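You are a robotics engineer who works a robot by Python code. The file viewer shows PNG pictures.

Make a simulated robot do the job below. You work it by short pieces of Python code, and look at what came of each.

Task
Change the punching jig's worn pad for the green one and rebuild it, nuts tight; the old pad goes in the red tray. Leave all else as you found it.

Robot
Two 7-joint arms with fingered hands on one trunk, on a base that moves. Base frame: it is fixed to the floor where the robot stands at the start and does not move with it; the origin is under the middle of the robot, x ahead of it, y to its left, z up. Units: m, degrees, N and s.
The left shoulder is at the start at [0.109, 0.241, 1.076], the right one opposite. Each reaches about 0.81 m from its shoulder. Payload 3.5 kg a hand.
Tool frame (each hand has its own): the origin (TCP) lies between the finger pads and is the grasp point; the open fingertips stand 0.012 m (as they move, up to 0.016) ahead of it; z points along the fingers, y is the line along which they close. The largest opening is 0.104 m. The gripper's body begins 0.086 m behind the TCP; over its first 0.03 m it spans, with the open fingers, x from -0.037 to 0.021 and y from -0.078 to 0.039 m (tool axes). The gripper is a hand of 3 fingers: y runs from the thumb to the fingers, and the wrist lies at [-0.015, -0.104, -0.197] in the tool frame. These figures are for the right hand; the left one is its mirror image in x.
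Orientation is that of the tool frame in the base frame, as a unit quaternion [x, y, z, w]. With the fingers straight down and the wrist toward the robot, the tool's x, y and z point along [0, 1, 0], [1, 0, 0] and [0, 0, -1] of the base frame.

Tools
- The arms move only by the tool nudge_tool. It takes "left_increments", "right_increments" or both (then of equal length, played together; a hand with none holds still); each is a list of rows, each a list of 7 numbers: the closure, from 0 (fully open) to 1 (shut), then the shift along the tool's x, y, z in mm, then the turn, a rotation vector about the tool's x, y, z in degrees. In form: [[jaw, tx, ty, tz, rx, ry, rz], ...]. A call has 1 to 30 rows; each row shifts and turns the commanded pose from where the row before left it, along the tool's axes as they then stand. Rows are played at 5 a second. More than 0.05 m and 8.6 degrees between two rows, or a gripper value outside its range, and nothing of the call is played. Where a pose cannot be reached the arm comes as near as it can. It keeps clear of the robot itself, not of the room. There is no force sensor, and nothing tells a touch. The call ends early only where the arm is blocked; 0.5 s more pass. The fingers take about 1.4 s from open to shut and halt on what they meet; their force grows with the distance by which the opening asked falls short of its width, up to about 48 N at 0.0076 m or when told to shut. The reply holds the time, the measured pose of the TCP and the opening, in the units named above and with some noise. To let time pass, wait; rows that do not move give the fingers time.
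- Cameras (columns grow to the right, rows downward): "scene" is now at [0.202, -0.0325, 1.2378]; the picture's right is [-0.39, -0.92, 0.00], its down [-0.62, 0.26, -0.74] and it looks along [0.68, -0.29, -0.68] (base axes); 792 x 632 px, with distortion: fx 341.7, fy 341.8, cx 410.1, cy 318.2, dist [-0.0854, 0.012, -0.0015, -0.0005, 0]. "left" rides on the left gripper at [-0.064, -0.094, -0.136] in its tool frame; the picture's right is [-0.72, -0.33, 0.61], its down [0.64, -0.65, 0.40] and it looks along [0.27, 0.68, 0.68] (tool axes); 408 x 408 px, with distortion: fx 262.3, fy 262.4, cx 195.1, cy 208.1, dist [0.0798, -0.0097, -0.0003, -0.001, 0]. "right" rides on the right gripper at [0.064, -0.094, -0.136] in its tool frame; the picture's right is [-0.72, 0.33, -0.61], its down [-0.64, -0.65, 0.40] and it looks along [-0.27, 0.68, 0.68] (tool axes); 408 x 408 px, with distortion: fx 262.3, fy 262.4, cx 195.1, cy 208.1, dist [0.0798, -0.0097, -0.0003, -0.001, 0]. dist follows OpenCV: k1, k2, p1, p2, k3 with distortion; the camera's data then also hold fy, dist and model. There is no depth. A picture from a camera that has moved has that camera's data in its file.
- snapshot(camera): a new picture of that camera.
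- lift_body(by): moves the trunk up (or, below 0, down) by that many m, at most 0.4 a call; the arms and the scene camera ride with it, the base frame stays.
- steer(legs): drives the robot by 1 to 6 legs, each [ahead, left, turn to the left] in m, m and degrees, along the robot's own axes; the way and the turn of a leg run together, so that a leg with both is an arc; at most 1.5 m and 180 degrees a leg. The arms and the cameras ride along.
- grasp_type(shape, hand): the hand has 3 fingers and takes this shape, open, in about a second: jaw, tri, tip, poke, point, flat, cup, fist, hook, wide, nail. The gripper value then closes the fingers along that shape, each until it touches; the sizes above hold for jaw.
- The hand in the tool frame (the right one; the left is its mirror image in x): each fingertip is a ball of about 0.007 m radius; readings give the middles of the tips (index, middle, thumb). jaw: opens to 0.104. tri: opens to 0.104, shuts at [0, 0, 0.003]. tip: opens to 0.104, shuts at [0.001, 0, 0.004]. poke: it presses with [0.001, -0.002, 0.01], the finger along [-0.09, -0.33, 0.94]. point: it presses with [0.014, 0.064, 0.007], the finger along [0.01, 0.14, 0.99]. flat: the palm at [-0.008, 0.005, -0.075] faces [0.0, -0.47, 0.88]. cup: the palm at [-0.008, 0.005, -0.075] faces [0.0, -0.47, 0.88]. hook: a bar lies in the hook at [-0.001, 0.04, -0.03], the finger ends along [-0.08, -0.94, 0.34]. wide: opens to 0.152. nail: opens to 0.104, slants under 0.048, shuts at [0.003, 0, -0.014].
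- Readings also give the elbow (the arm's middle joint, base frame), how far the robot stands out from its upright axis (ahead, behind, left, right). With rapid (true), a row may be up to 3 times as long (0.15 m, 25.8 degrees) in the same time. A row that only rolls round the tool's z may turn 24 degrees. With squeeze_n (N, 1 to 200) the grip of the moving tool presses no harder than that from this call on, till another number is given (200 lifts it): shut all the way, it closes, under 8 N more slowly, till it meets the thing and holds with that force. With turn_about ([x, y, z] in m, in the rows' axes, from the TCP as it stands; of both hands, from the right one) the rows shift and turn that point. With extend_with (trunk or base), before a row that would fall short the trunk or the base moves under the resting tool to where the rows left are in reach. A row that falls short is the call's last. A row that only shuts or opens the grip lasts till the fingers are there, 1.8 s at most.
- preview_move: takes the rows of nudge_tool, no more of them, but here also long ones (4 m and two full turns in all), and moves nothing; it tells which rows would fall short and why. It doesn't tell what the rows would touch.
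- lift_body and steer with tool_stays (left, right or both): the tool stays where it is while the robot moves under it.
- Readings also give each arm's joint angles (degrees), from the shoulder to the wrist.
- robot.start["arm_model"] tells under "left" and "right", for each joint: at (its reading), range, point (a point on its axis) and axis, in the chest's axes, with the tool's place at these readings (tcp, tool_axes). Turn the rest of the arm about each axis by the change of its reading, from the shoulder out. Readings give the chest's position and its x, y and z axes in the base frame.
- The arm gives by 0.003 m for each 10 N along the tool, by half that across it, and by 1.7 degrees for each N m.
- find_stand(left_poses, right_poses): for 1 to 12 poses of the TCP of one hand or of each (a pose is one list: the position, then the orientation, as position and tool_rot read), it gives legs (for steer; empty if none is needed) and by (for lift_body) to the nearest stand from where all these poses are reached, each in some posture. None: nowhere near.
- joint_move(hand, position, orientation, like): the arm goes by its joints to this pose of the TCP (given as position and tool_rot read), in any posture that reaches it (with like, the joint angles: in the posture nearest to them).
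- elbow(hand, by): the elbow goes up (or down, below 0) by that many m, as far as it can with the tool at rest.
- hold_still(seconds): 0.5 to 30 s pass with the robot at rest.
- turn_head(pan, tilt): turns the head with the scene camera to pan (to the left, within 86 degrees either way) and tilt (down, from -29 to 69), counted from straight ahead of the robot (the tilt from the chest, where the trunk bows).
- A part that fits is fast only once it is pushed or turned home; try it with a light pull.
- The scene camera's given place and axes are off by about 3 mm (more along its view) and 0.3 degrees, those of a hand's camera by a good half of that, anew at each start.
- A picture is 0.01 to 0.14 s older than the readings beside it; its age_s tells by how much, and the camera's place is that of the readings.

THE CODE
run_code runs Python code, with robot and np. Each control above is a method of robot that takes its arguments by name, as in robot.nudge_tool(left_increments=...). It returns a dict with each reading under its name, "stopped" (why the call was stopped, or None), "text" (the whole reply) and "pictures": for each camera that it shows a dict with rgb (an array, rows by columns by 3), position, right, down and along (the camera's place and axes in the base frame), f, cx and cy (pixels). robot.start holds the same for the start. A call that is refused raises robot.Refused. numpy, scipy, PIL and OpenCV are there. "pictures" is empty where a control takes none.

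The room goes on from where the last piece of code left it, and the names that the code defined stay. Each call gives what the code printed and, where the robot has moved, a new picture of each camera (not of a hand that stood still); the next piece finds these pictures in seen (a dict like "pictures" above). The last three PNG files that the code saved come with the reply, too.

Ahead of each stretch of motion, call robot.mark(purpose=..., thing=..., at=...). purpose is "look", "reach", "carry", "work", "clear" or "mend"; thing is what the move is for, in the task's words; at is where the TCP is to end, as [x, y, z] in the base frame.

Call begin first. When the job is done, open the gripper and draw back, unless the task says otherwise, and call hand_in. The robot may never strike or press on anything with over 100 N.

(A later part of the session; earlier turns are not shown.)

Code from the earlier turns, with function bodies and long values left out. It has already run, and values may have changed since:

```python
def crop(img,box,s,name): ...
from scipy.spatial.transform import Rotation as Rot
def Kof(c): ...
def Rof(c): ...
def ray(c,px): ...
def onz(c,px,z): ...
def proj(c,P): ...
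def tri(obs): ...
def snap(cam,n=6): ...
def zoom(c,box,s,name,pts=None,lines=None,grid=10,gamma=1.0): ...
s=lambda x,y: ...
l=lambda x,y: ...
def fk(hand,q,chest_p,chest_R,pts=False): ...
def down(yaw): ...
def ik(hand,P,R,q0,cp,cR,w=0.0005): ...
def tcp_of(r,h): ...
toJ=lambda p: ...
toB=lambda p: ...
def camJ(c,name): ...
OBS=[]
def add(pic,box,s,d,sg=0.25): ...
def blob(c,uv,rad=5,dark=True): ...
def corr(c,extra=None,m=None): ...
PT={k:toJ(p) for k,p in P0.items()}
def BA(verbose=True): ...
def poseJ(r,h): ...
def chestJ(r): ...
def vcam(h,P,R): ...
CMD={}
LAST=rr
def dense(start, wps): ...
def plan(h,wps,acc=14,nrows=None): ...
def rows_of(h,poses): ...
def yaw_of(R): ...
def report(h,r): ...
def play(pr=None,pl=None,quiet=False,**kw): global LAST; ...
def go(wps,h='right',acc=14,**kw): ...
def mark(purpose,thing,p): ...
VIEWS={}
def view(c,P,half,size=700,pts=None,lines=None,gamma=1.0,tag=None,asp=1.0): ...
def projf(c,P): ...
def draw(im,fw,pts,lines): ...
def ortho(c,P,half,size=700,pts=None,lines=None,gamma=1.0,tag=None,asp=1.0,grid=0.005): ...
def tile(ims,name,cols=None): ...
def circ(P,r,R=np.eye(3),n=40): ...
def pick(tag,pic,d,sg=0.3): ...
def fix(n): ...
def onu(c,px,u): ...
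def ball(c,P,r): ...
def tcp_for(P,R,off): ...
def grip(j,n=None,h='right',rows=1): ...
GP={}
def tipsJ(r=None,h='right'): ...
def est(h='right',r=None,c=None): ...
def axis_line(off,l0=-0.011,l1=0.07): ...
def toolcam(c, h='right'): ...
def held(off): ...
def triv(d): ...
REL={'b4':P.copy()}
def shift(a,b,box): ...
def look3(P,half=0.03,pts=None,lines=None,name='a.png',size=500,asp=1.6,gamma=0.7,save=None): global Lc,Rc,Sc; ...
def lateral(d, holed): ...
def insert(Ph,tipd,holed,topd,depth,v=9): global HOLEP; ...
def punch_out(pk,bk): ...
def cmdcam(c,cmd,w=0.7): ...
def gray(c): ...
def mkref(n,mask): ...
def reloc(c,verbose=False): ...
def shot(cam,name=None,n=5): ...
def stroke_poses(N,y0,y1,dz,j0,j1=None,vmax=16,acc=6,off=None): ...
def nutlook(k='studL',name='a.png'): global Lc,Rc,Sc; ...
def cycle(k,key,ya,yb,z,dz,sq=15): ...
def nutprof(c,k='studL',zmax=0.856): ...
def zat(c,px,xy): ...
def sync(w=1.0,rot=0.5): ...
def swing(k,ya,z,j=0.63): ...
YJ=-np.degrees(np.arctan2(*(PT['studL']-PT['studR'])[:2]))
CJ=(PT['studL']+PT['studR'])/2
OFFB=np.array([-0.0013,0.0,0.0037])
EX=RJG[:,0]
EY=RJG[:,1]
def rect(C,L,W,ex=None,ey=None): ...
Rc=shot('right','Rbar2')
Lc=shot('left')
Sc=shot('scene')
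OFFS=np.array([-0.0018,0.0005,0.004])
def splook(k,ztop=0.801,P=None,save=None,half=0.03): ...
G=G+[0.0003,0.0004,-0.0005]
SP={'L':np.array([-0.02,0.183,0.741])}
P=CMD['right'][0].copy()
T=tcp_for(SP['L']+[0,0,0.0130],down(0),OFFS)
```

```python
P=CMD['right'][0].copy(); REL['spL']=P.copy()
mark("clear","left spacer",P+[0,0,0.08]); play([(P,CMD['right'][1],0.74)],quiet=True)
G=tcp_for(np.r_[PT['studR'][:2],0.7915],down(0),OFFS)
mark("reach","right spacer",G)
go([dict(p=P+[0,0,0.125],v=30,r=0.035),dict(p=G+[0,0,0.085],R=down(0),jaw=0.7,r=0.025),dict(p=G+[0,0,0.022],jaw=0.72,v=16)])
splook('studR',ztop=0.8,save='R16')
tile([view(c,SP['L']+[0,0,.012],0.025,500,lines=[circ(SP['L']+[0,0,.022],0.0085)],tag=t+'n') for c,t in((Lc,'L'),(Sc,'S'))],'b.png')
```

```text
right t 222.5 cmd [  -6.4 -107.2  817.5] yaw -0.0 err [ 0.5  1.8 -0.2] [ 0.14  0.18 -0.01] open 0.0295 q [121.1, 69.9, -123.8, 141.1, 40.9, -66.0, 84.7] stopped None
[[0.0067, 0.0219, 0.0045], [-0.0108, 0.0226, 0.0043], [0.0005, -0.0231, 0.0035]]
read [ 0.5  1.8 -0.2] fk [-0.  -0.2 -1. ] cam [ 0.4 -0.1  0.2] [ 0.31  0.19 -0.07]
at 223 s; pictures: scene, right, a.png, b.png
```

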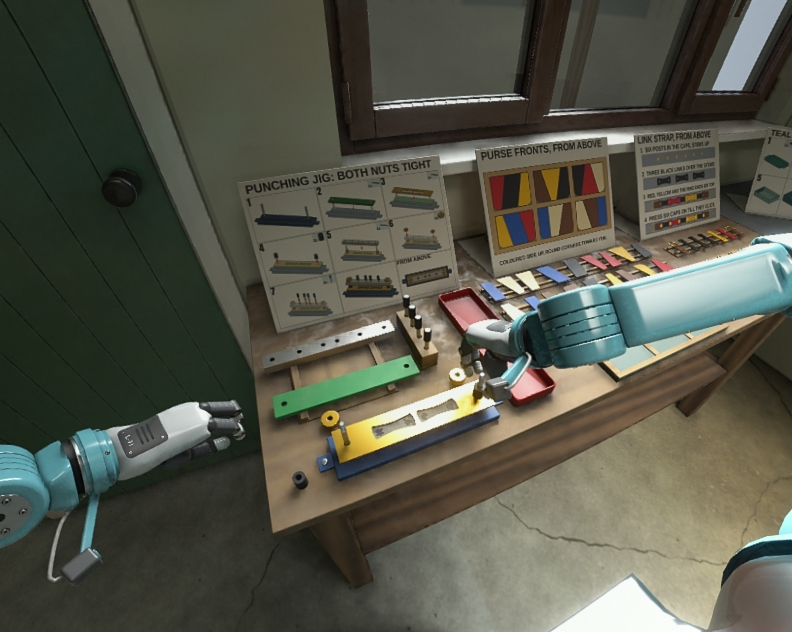

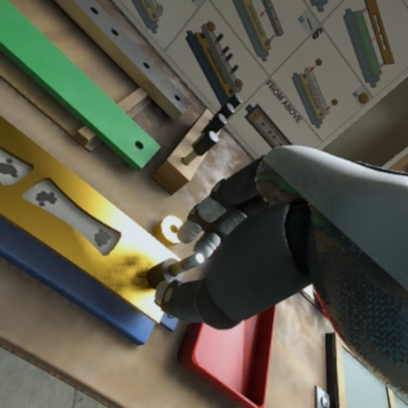

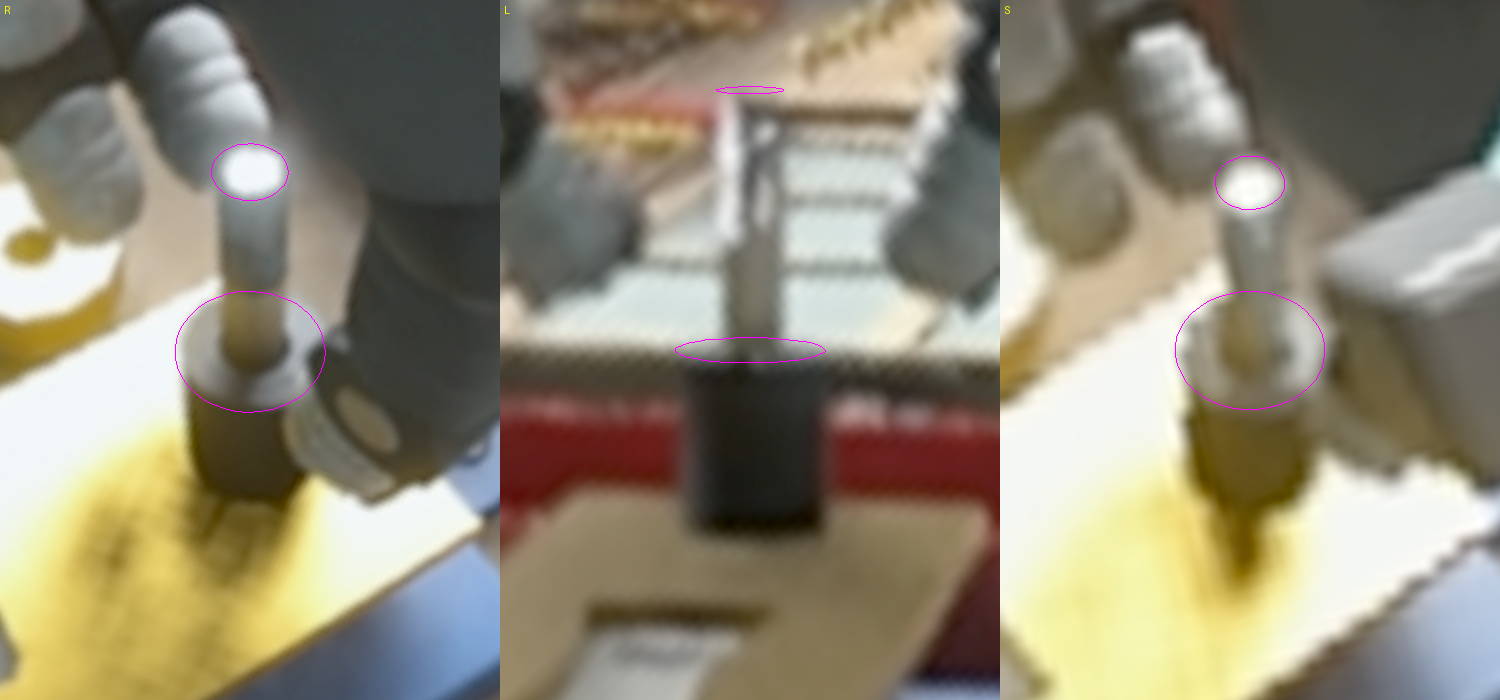

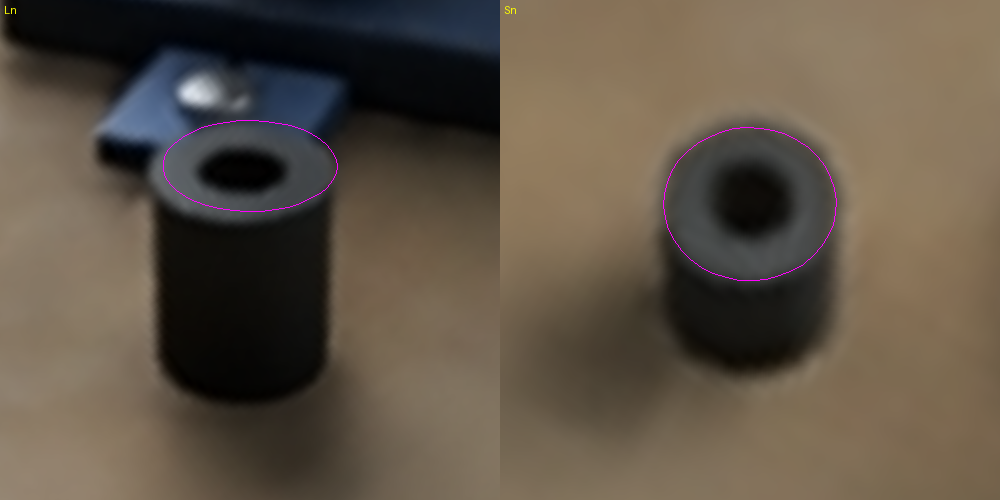

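```python
SP['Ltop'],e=triv(dict(Ln=(242,171),Sn=(251,200)));print(SP['Ltop']*1e3,e)
OBS.append(('studR','R16',VIEWS['R'][1](252,172),0.3))
G=G+[-0.0003,-0.0003,0];GP['spR']=G
go([dict(p=G,jaw=0.74,v=12)],quiet=True)
grip(1.0,10)
shot('right','RspR0')
SP['R']=np.array([0.135,-0.135,0.741])
T=tcp_for(SP['R']+[0,0,0.0130],down(0),OFFS)
mark("carry","right spacer",T)
go([dict(p=G+[0,0,0.058],v=10,r=0.002),dict(p=G+[0,0,0.072],v=15,r=0.012),dict(p=[T[0],T[1],0.868],v=30,r=0.04),dict(p=T+[0,0,0.008],v=25,r=0.004),dict(p=T,v=5)],acc=9)
look3(SP['R']+[0,0,.012],half=0.03,lines=[circ(SP['R'],0.009),circ(SP['R']+[0,0,.022],0.009)],asp=1.2);est(c=Rc['raw'])
```

```text
[-19.2016 183.1289 762.1947] [[-0.02, 0.01], [0.0, 0.01]]
right t 225.0 cmd [  -6.7 -107.5  795.5] yaw -0.0 err [ 0.1 -0.8  0.5] [ 0.14  0.18 -0.01] open 0.0114 q [117.0, 69.0, -124.7, 139.8, 35.8, -64.5, 86.9] stopped None
tips [[0.0048, 0.0115, 0.0037], [-0.0111, 0.0112, 0.0038], [-0.0002, -0.0147, 0.0036]]
right t 229.3 cmd [ 134.5 -133.2  758. ] yaw -0.0 err [ 0.6 -0.5  0.5] [ 0.14  0.18 -0.01] open 0.0114 q [110.2, 54.4, -120.5, 104.2, 46.9, -45.6, 73.6] stopped None
[[0.0066, 0.0102, 0.003], [-0.0122, 0.0104, 0.0036], [-0.0007, -0.0127, 0.0021]]
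read [ 0.6 -0.5  0.5] fk [ 1.1 -1.4  0.7] cam [-0.3 -0.4  1. ] [0.21 0.16 0.01]
at 229 s; pictures: scene, right, a.png
```

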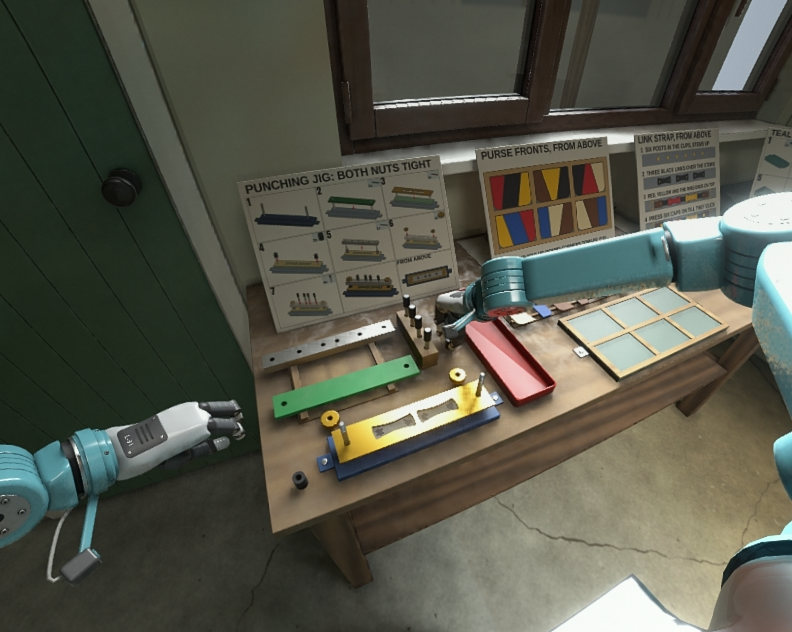

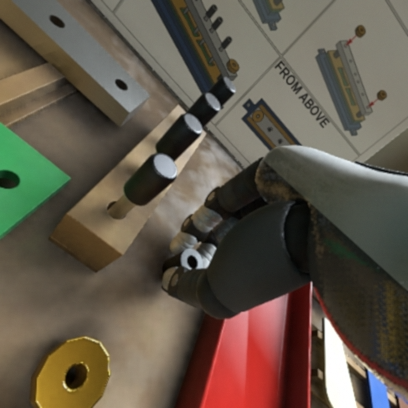

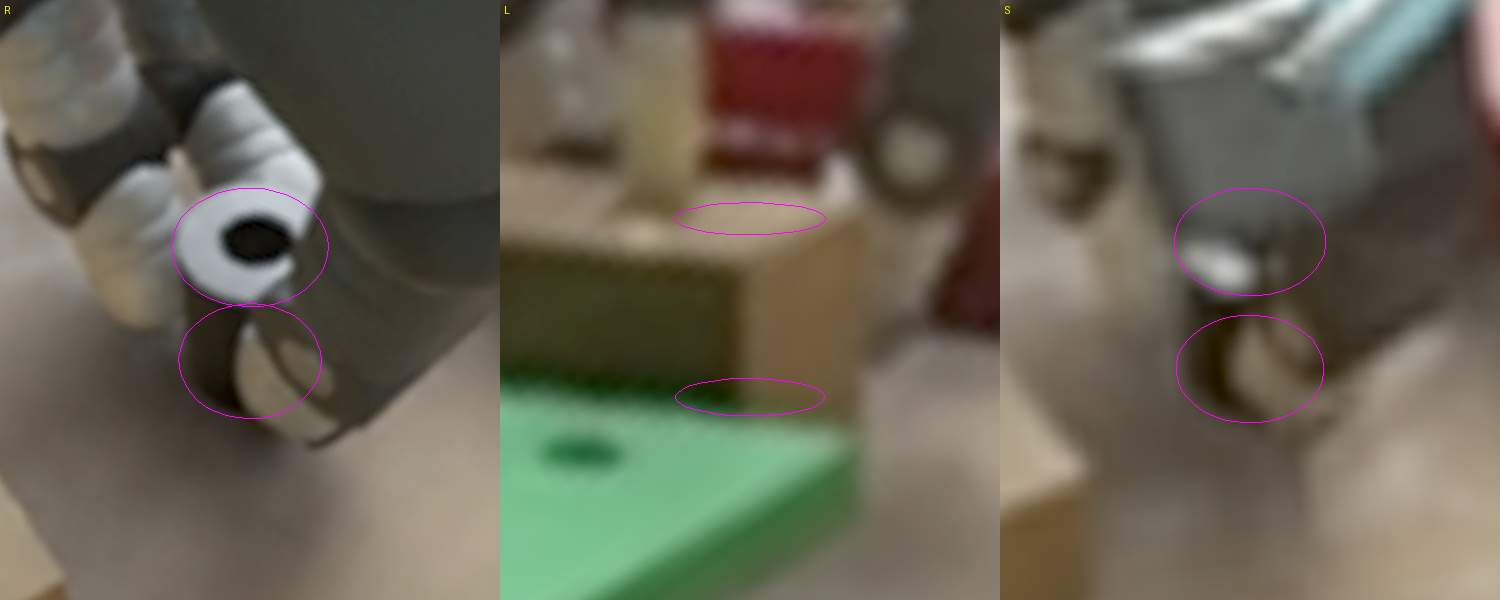

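```python
P=CMD['right'][0]-[0,0,0.001]; REL['spR']=P.copy()
play([(P,CMD['right'][1],1.0),(P,CMD['right'][1],1.0),(P,CMD['right'][1],0.74)],quiet=True)
Rs=shot('right','RspR2')
G=tcp_for([CJ[0],CJ[1],0.7762],down(YJ),OFFB)
mark("reach","yellow plate",G)
go([dict(p=P+[0,0,0.115],v=30,r=0.035),dict(p=G+[0,0,0.095],R=down(YJ),jaw=0.42,r=0.04),dict(p=G+[0,0,0.015],v=18)])
Rc=shot('right','R17');Lc=shot('left','L17');Sc=shot('scene');print(LAST['right_fingertips']);est(c=Rc['raw'])
C=np.array([CJ[0],CJ[1],0.778])
ln=[rect(C,0.25,0.05),circ(C+0.1078*EX,0.0045),circ(C-0.1078*EX,0.0045)]
tile([ortho(c,C,0.14,1500,lines=ln,asp=0.3,gamma=1.0,grid=0.01,tag=t) for c,t in((Rc,'R'),(Sc,'S'))],'a.png',1)
view(Lc,(0,0.07,0.78),0.055,1300,lines=ln+[rect(C-[0,0,.003],0.25,0.05)]+[ball(Lc,t,0.007) for t in tipsJ()],asp=0.75,gamma=0.7,tag='L').save('b.png')
```

```text
right t 234.5 cmd [ -4.5  -0.  794.9] yaw -0.7 err [ 1.  -0.6 -0.6] [-0.27  0.22  0.15] open 0.0578 q [111.9, 42.0, -119.1, 136.6, 38.5, -77.6, 107.2] stopped None
[[0.0064, 0.0374, 0.0035], [-0.0105, 0.0368, 0.0048], [0.0004, -0.039, 0.0022]]
read [ 1.  -0.6 -0.6] fk [ 1.1 -1.1  0.3] cam [0.5 0.3 1. ] [-0.18  0.16  0.27]
at 234 s; pictures: scene, right, a.png, b.png
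```

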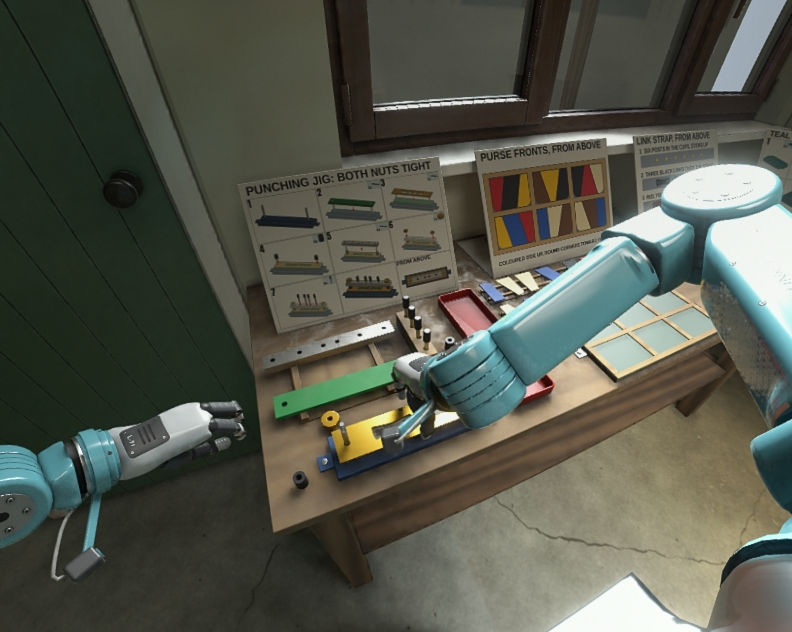

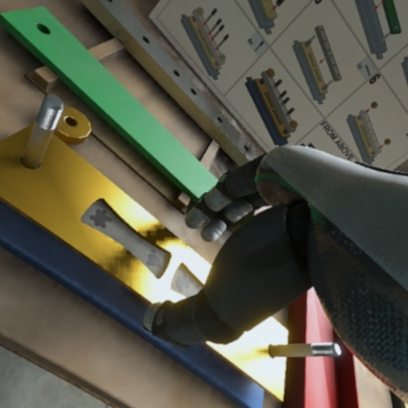

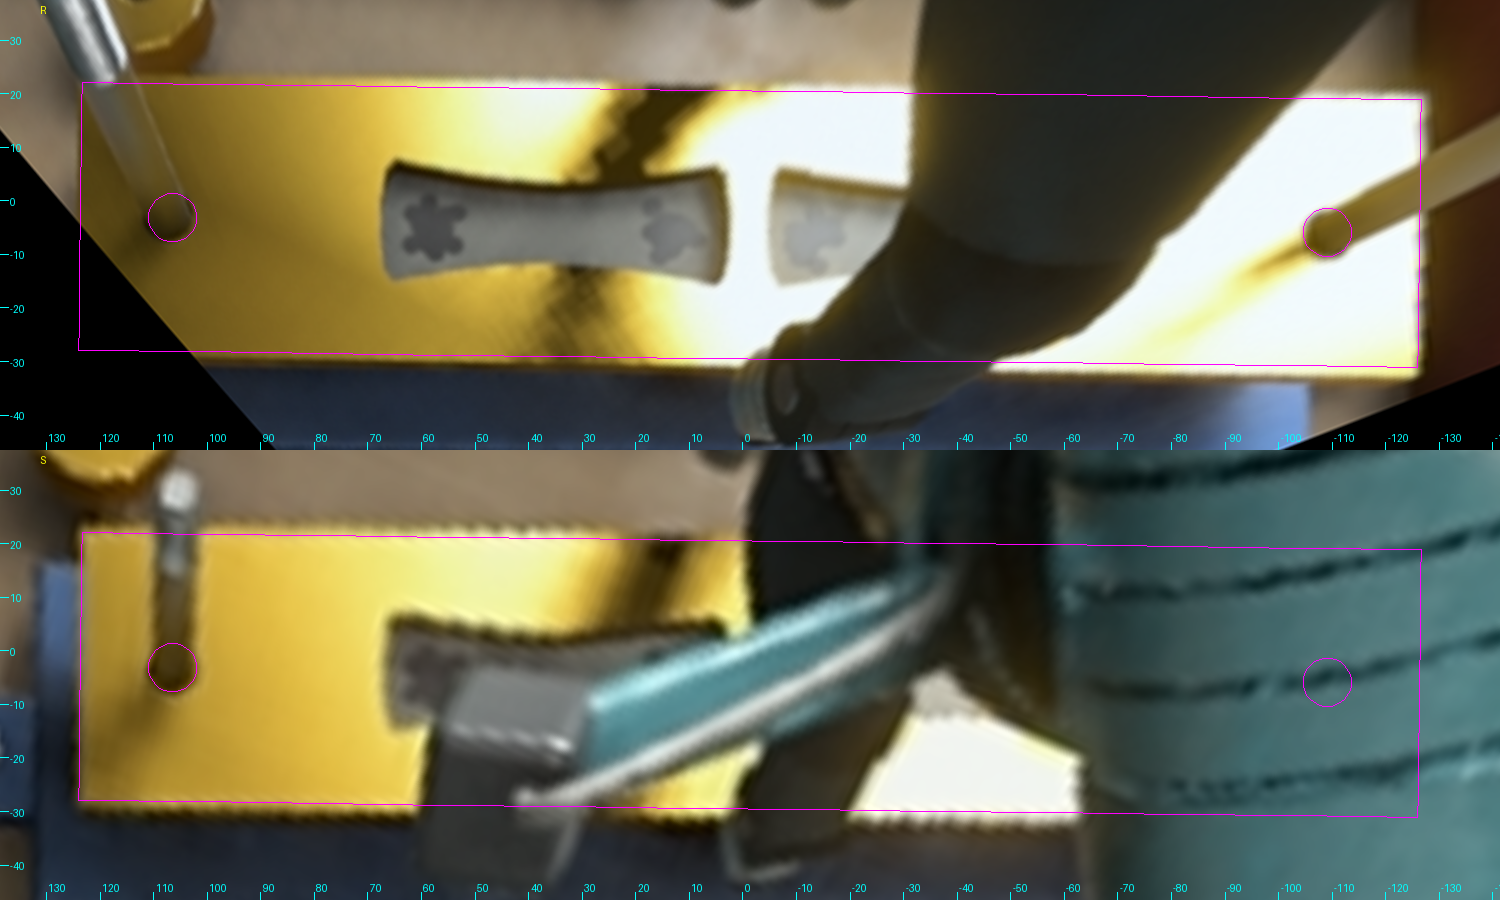

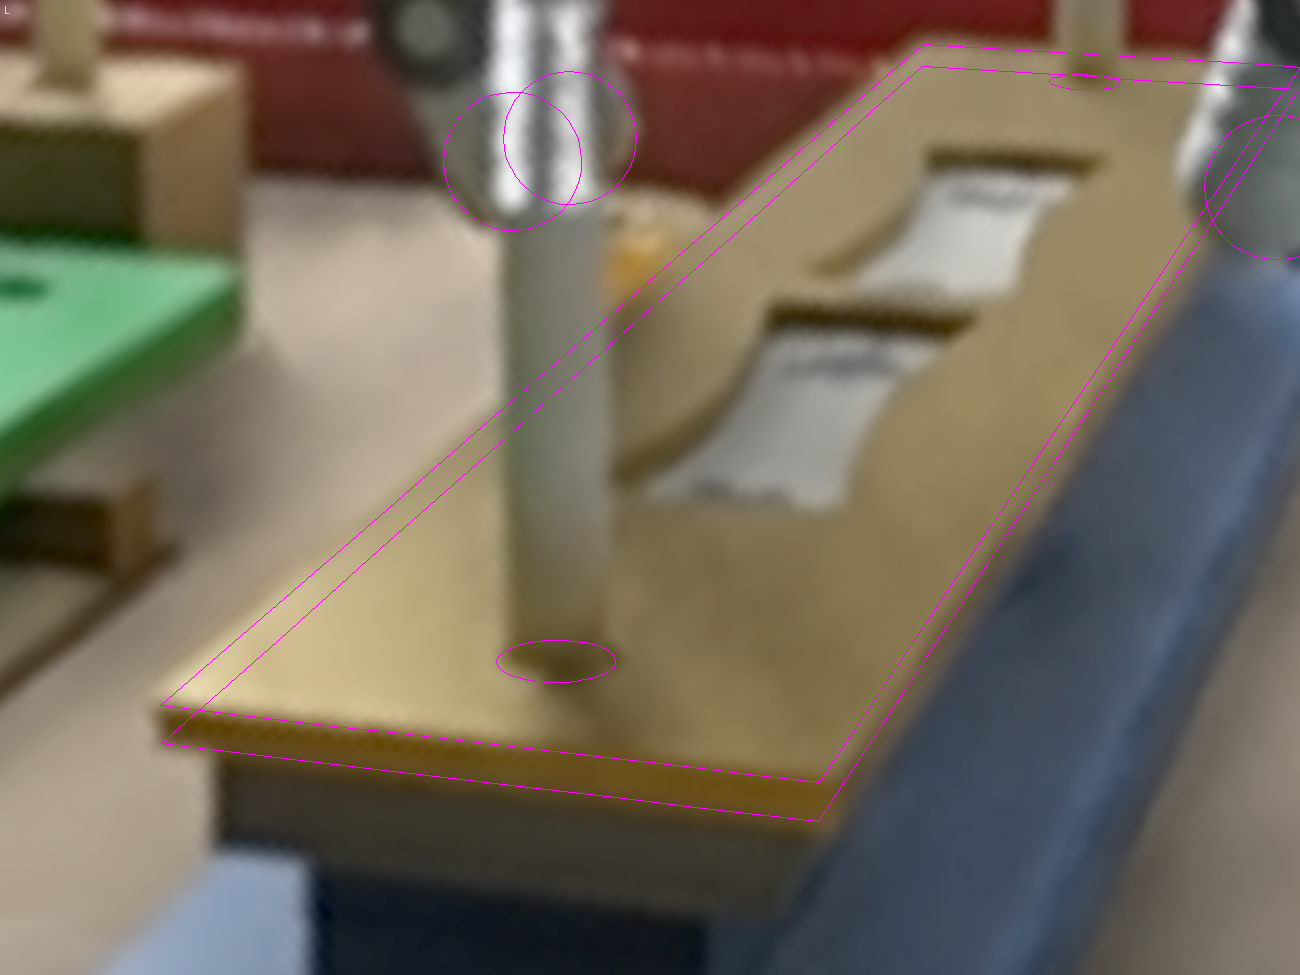

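```python
G=G+[-0.0009,0.0003,-0.0004];GP['plate']=G
go([dict(p=G+[0,0,0.008],jaw=0.39,v=8,r=0.004),dict(p=G,jaw=0.39,v=8)],acc=6)
grip(1.0,22)
Rp0=shot('right','Rpl0');Lp0=shot('left')
mark("carry","yellow plate",G+[0,0,0.065])
go([dict(p=G+[0,0,0.012],v=5)],acc=3)
Rc=shot('right');Lc=shot('left');Sc=shot('scene');print(LAST['right_fingertips']);est(c=Rc['raw'])
def showpart(C,W,T,L=0.25,ex=None,ey=None,gam=1.0,lh=0.055,lP=None):
    ex=EX if ex is None else ex;ey=EY if ey is None else ey;C=np.array(C)
    ln=[rect(C,L,W,ex,ey),circ(C+0.1078*ex,0.0045),circ(C-0.1078*ex,0.0045)]
    tile([ortho(c,C,0.14,1500,lines=ln,asp=0.28,gamma=gam,grid=0.01,tag=t) for c,t in((Rc,'R'),(Sc,'S'))],'a.png',1)
    view(Lc,C+[0,0.06,0] if lP is None else lP,lh,1200,lines=ln+[rect(C-[0,0,T],L,W,ex,ey)],asp=0.7,gamma=0.7,tag='L').save('b.png')
showpart([CJ[0],CJ[1],0.790],0.052,0.003,lh=0.06)
```

```text
right t 235.7 cmd [ -5.4   0.3 779.5] yaw -0.7 err [-0.2 -1.8 -1.3] [-0.18  0.15  0.15] open 0.061 q [110.9, 41.3, -121.0, 136.2, 35.8, -77.1, 108.9] stopped None
right t 237.1 cmd [ -5.4   0.3 779.5] yaw -0.7 err [-0.1 -1.9 -0.9] [-0.18  0.15  0.15] open 0.0444 q [110.9, 41.3, -121.0, 136.2, 35.9, -77.1, 108.9] stopped None
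tips [[0.0063, 0.0316, 0.0046], [-0.0111, 0.0314, 0.005], [-0.0007, -0.03, 0.0029]]
right t 238.2 cmd [ -5.4   0.3 791.5] yaw -0.7 err [ 0.  -0.2  1.4] [-0.27  0.22  0.15] open 0.044 q [112.4, 41.7, -119.7, 137.0, 38.4, -77.6, 107.9] stopped None
[[0.0061, 0.0301, 0.0031], [-0.0111, 0.0314, 0.005], [0.0002, -0.0313, 0.0033]]
read [ 0.  -0.2  1.4] fk [ 0.9 -0.6  0.6] cam [ 0.7 -0.7  1.3] [-0.25  0.35  0.17]
at 238 s; pictures: scene, right, a.png, b.png
```

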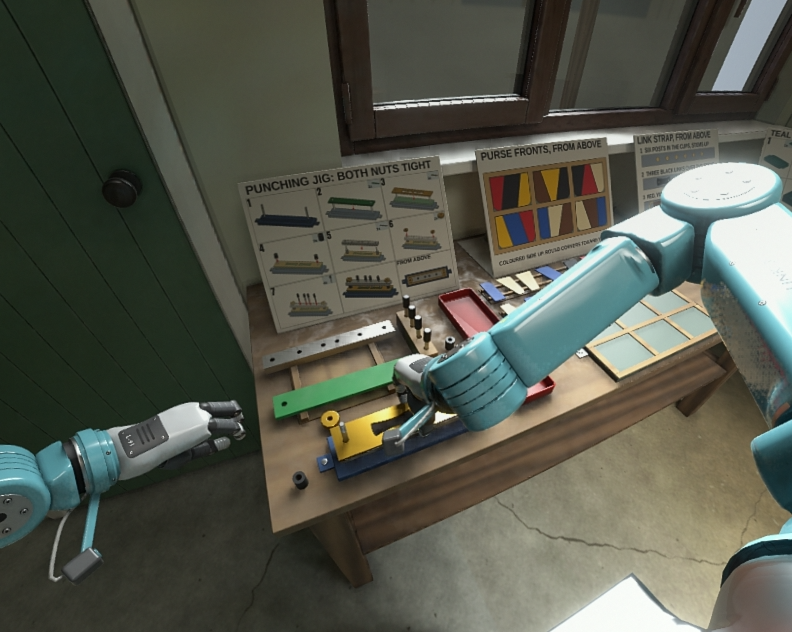

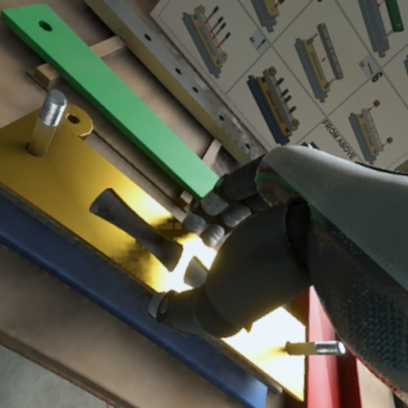

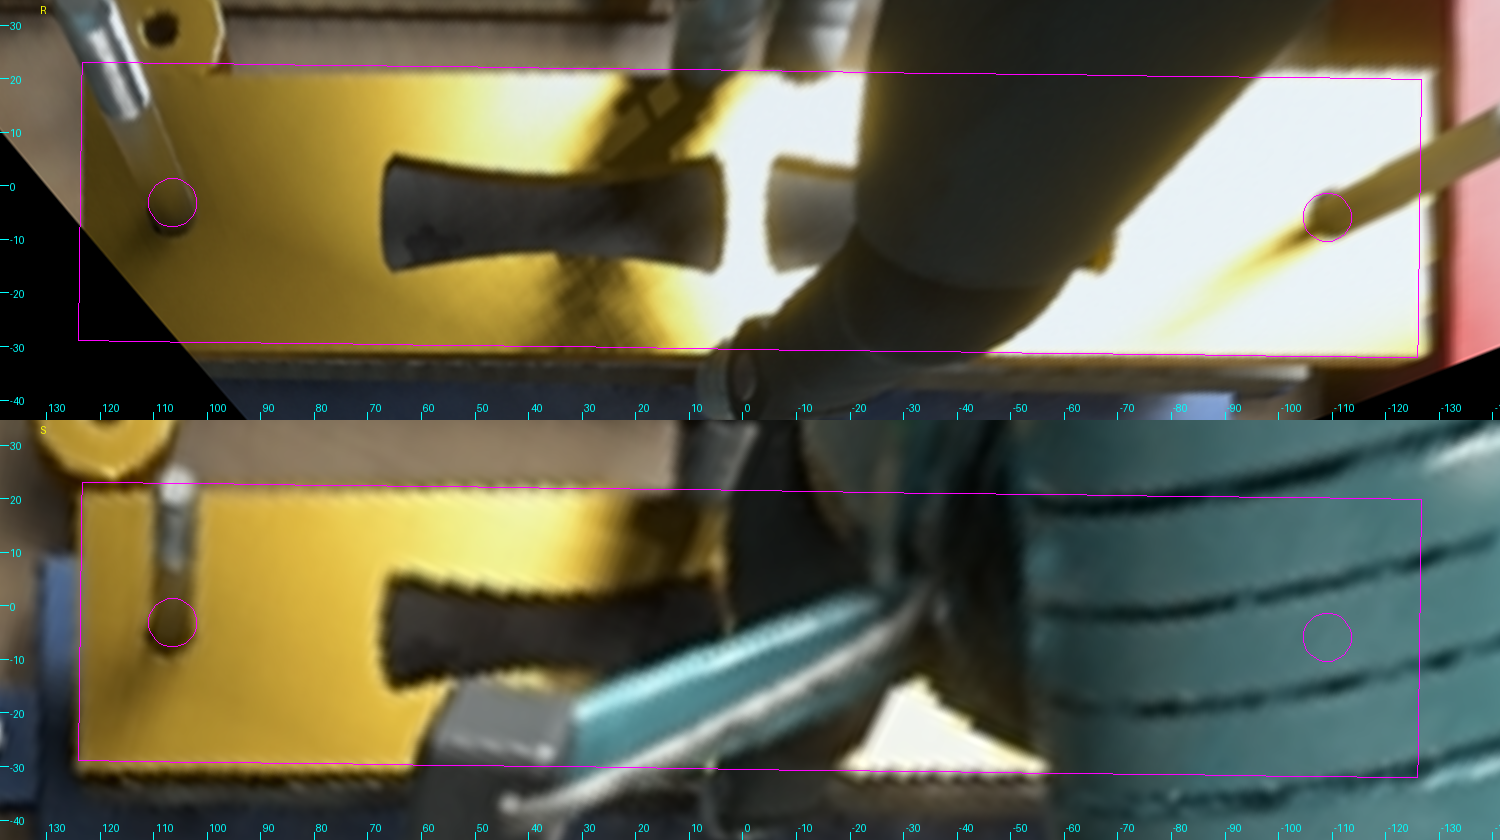

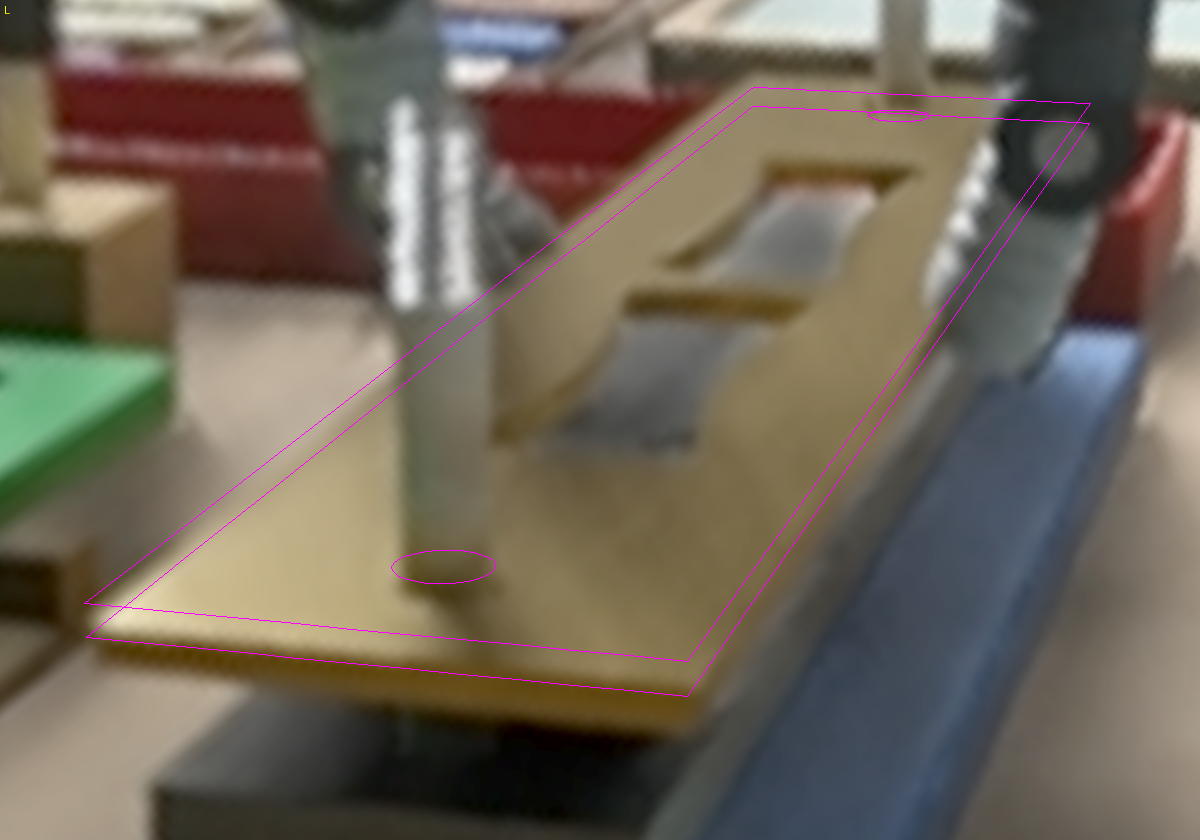

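```python
def toolortho(c,z,half=0.14,size=1500,asp=0.26,lines=None,gamma=1.0,tag=None,y0=0.0,x0=0.0):
    # the right hand's picture rectified on the plane tool z, shown as from above (left = +x, up = +y)
    t=toolcam(c);M=np.array([[0,1,0],[1,0,0],[0,0,-1.]]);d=dict(t);d['position']=M@t['position']
    for k in('right','down','along'): d[k]=M@t[k]
    return ortho(d,(y0,x0,-z),half,size,asp=asp,lines=lines,gamma=gamma,tag=tag,grid=0.01)
ln=[rect([0,0,-0.0015],0.25,0.052,np.array([0,1,0.]),np.array([1,0,0.]))]
tile([toolortho(c,0.0015,lines=ln,gamma=0.8) for c in(Rp0,Rc)],'a.png',1)
tile([view(c,np.r_[PT['studL'][:2],z],0.012,450,gamma=0.6) for c,z in((Rp0,0.778),(Rc,0.788),(Lc,0.788))]+[view(c,np.r_[PT['studR'][:2],z],0.012,450,gamma=1.5) for c,z in((Rp0,0.778),(Rc,0.791),(Lc,0.791))],'b.png',3)
```

```text
at 238 s; pictures: a.png, b.png
```

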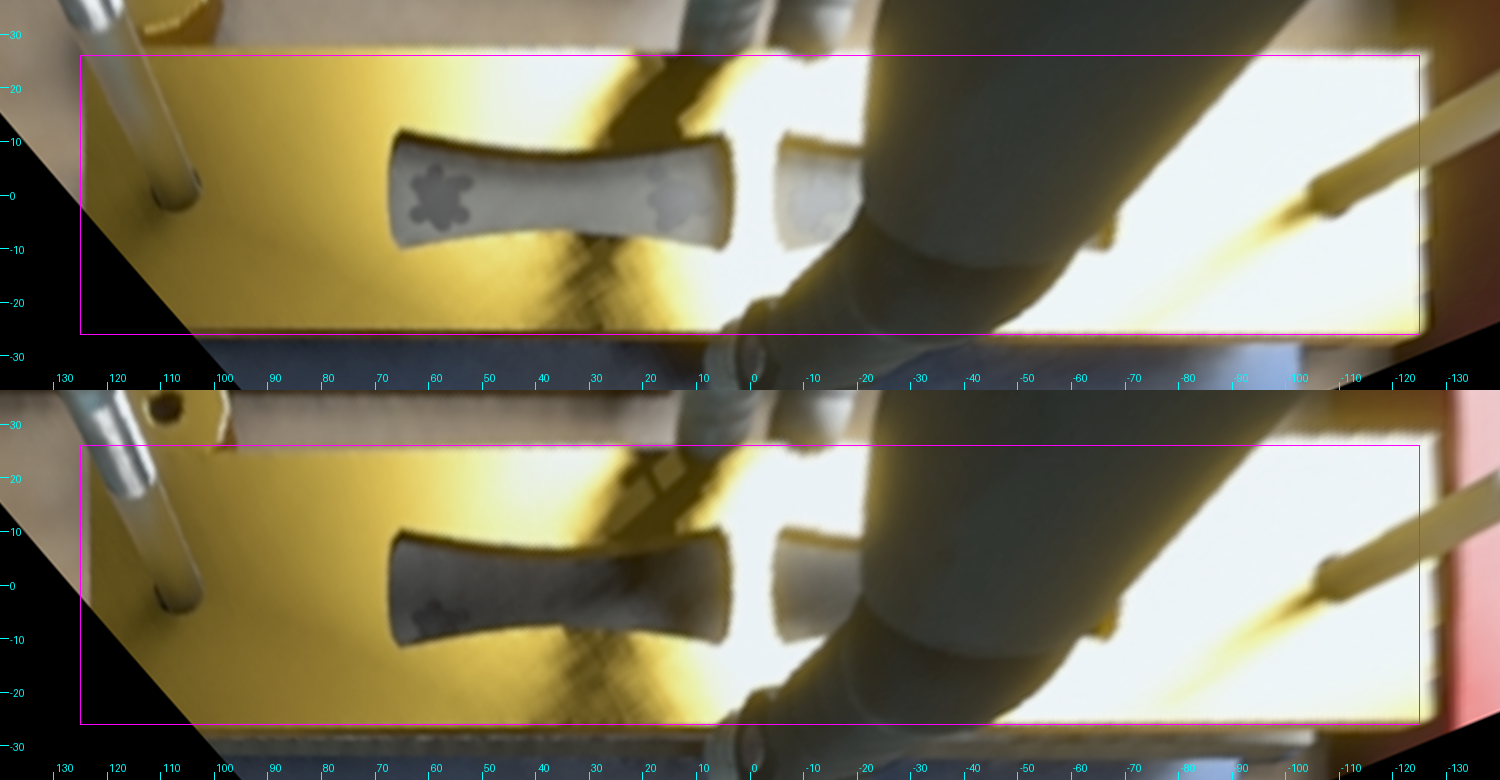

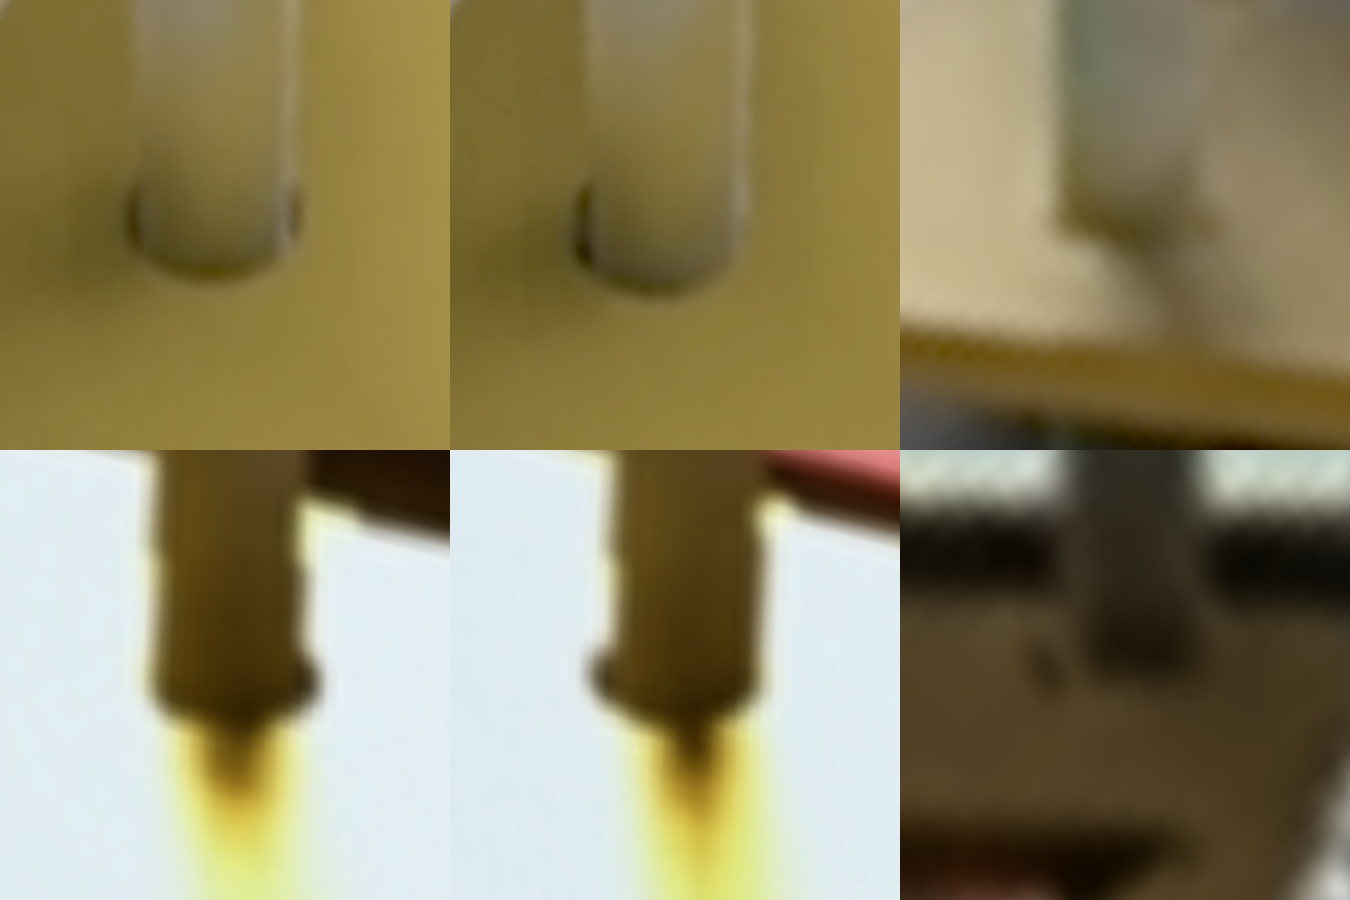

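```python
P=CMD['right'][0].copy()
go([dict(p=P+[-0.0004,-0.0006,0.004],v=5,r=0.002),dict(p=P+[-0.0004,-0.0006,0.028],v=7)],acc=4)
Rc=shot('right');Lc=shot('left');Sc=shot('scene');print(LAST['right_fingertips']);est(c=Rc['raw'])
showpart([CJ[0],CJ[1],0.818],0.052,0.003,lh=0.06)
```

```text
right t 239.9 cmd [ -5.8  -0.3 819.5] yaw -0.7 err [1.5 0.6 0.2] [-0.18  0.15  0.15] open 0.0438 q [116.0, 43.0, -116.6, 138.7, 44.0, -78.7, 105.6] stopped None
[[0.0061, 0.0301, 0.0031], [-0.0111, 0.0314, 0.005], [0.0002, -0.0313, 0.0033]]
read [1.5 0.6 0.2] fk [ 2.  -0.1  1.3] cam [1.6 1.4 2.8] [-0.18  0.33  0.12]
at 240 s; pictures: scene, right, a.png, b.png
```

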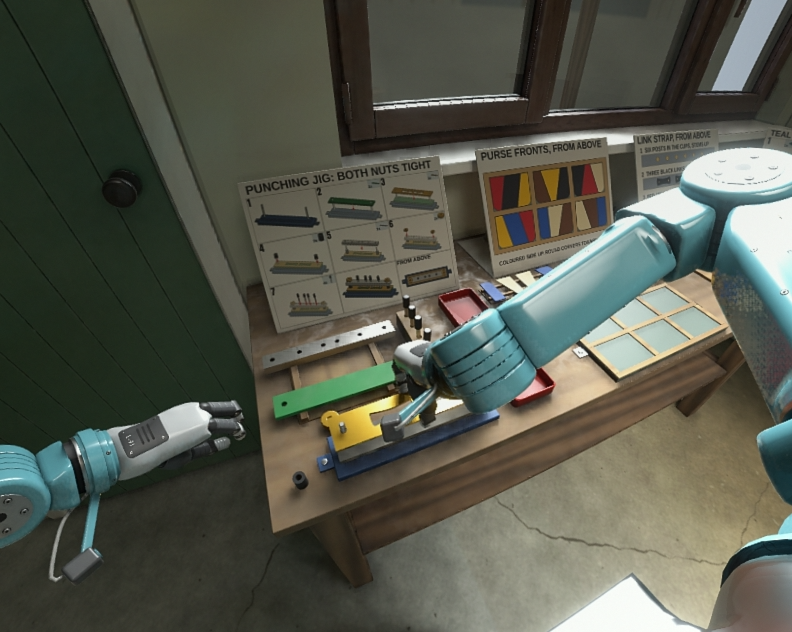

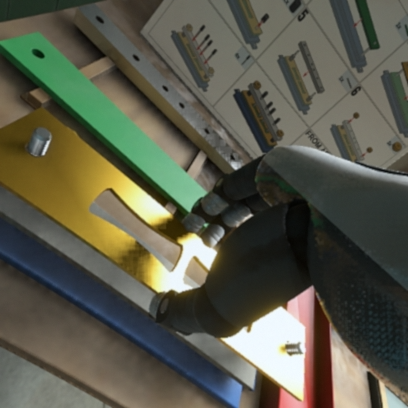

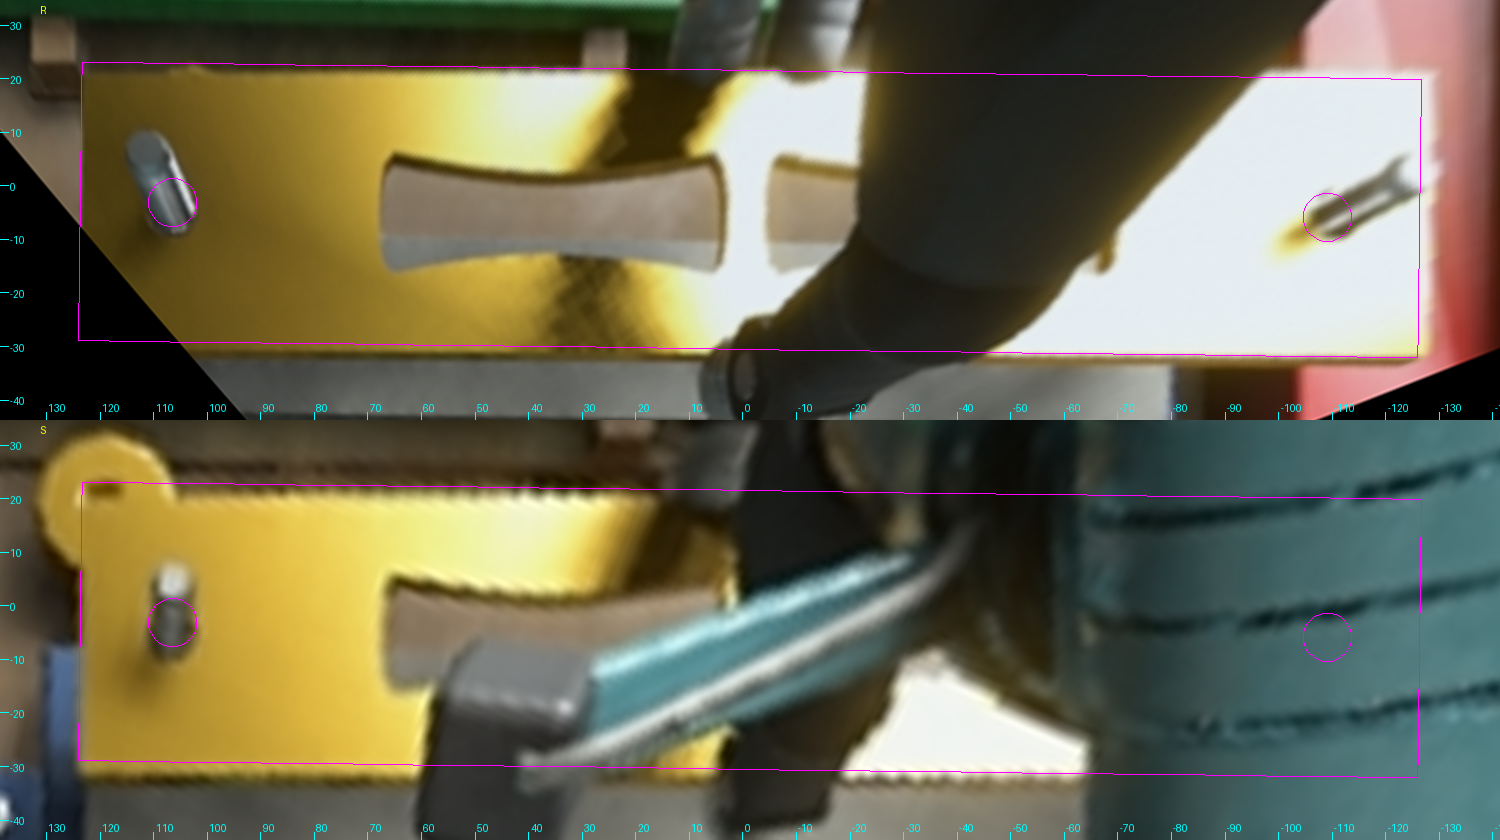

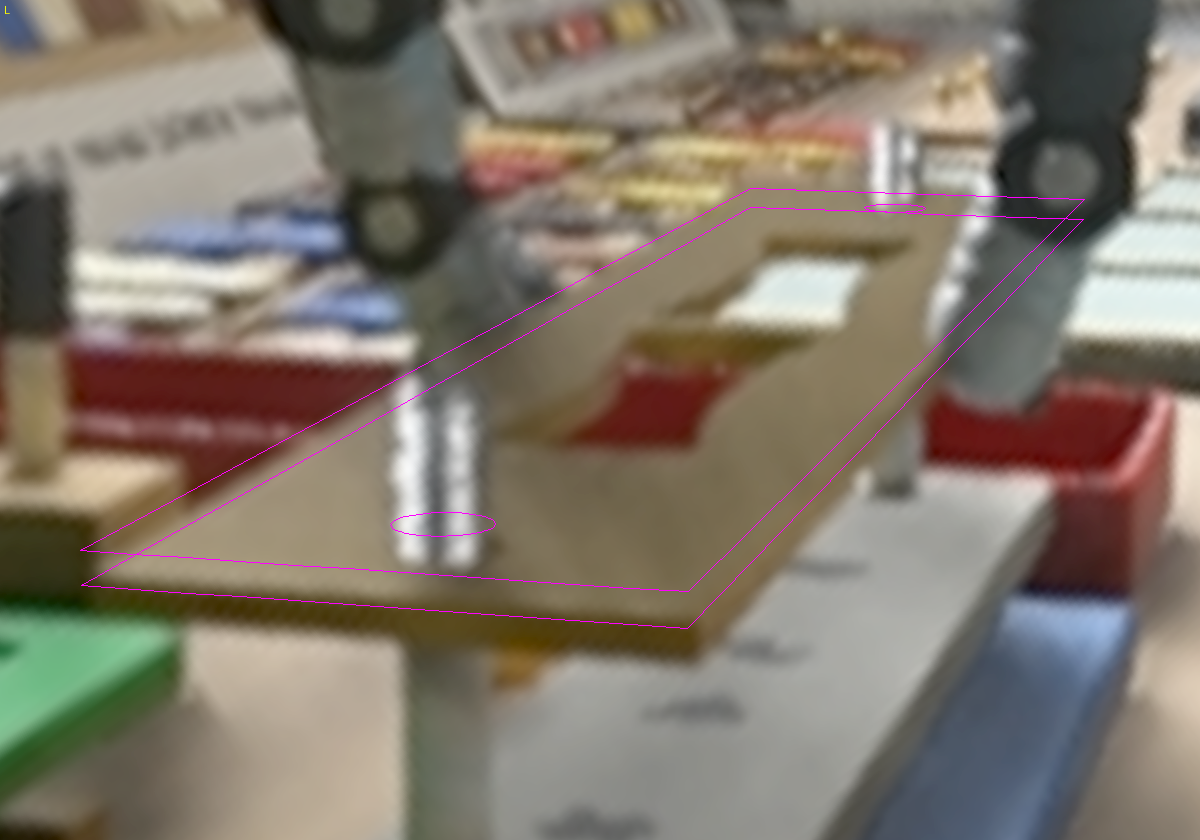

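```python
P=CMD['right'][0].copy()
RP=Rot.from_euler('x',1.1,degrees=True).as_matrix()@down(YJ+0.3)
T=np.array([0.2093-0.0008,0.0805+0.0015,0.7748])
mark("carry","yellow plate",T)
go([dict(p=P+[0,0,0.026],v=7,r=0.003),dict(p=P+[0.004,0,0.04],v=15,r=0.012),dict(p=T+[-0.005,0,0.085],R=RP,v=30,r=0.04),dict(p=T+[0,0,0.012],v=22,r=0.005),dict(p=T,v=5)],acc=7)
Rc=shot('right','Rpl2');Lc=shot('left');Sc=shot('scene');print(LAST['right_fingertips']);est(c=Rc['raw'])
e0=down(-0.2)
showpart([0.2093,0.0805,0.774],0.052,0.003,ex=e0[:,0],ey=e0[:,1],lh=0.05,lP=np.array([0.2,0.0,0.77]))
```

```text
right t 244.3 cmd [208.5  82.  774.8] yaw -0.4 err [ 1.4 -1.5  5.9] [-0.08 -0.39 -0.15] open 0.0002 q [105.9, 15.9, -112.2, 77.0, 57.3, -54.9, 79.8] stopped None
[[0.0061, -0.0004, 0.0033], [-0.0109, 0.004, 0.0027], [-0.0025, 0.0017, 0.0006]]
read [ 1.4 -1.5  5.9] fk [ 1.  -2.1  5.7] cam [ 0.3 -0.9  5.3] [-0.06 -0.25 -0.22]
at 244 s; pictures: scene, right, a.png, b.png
```

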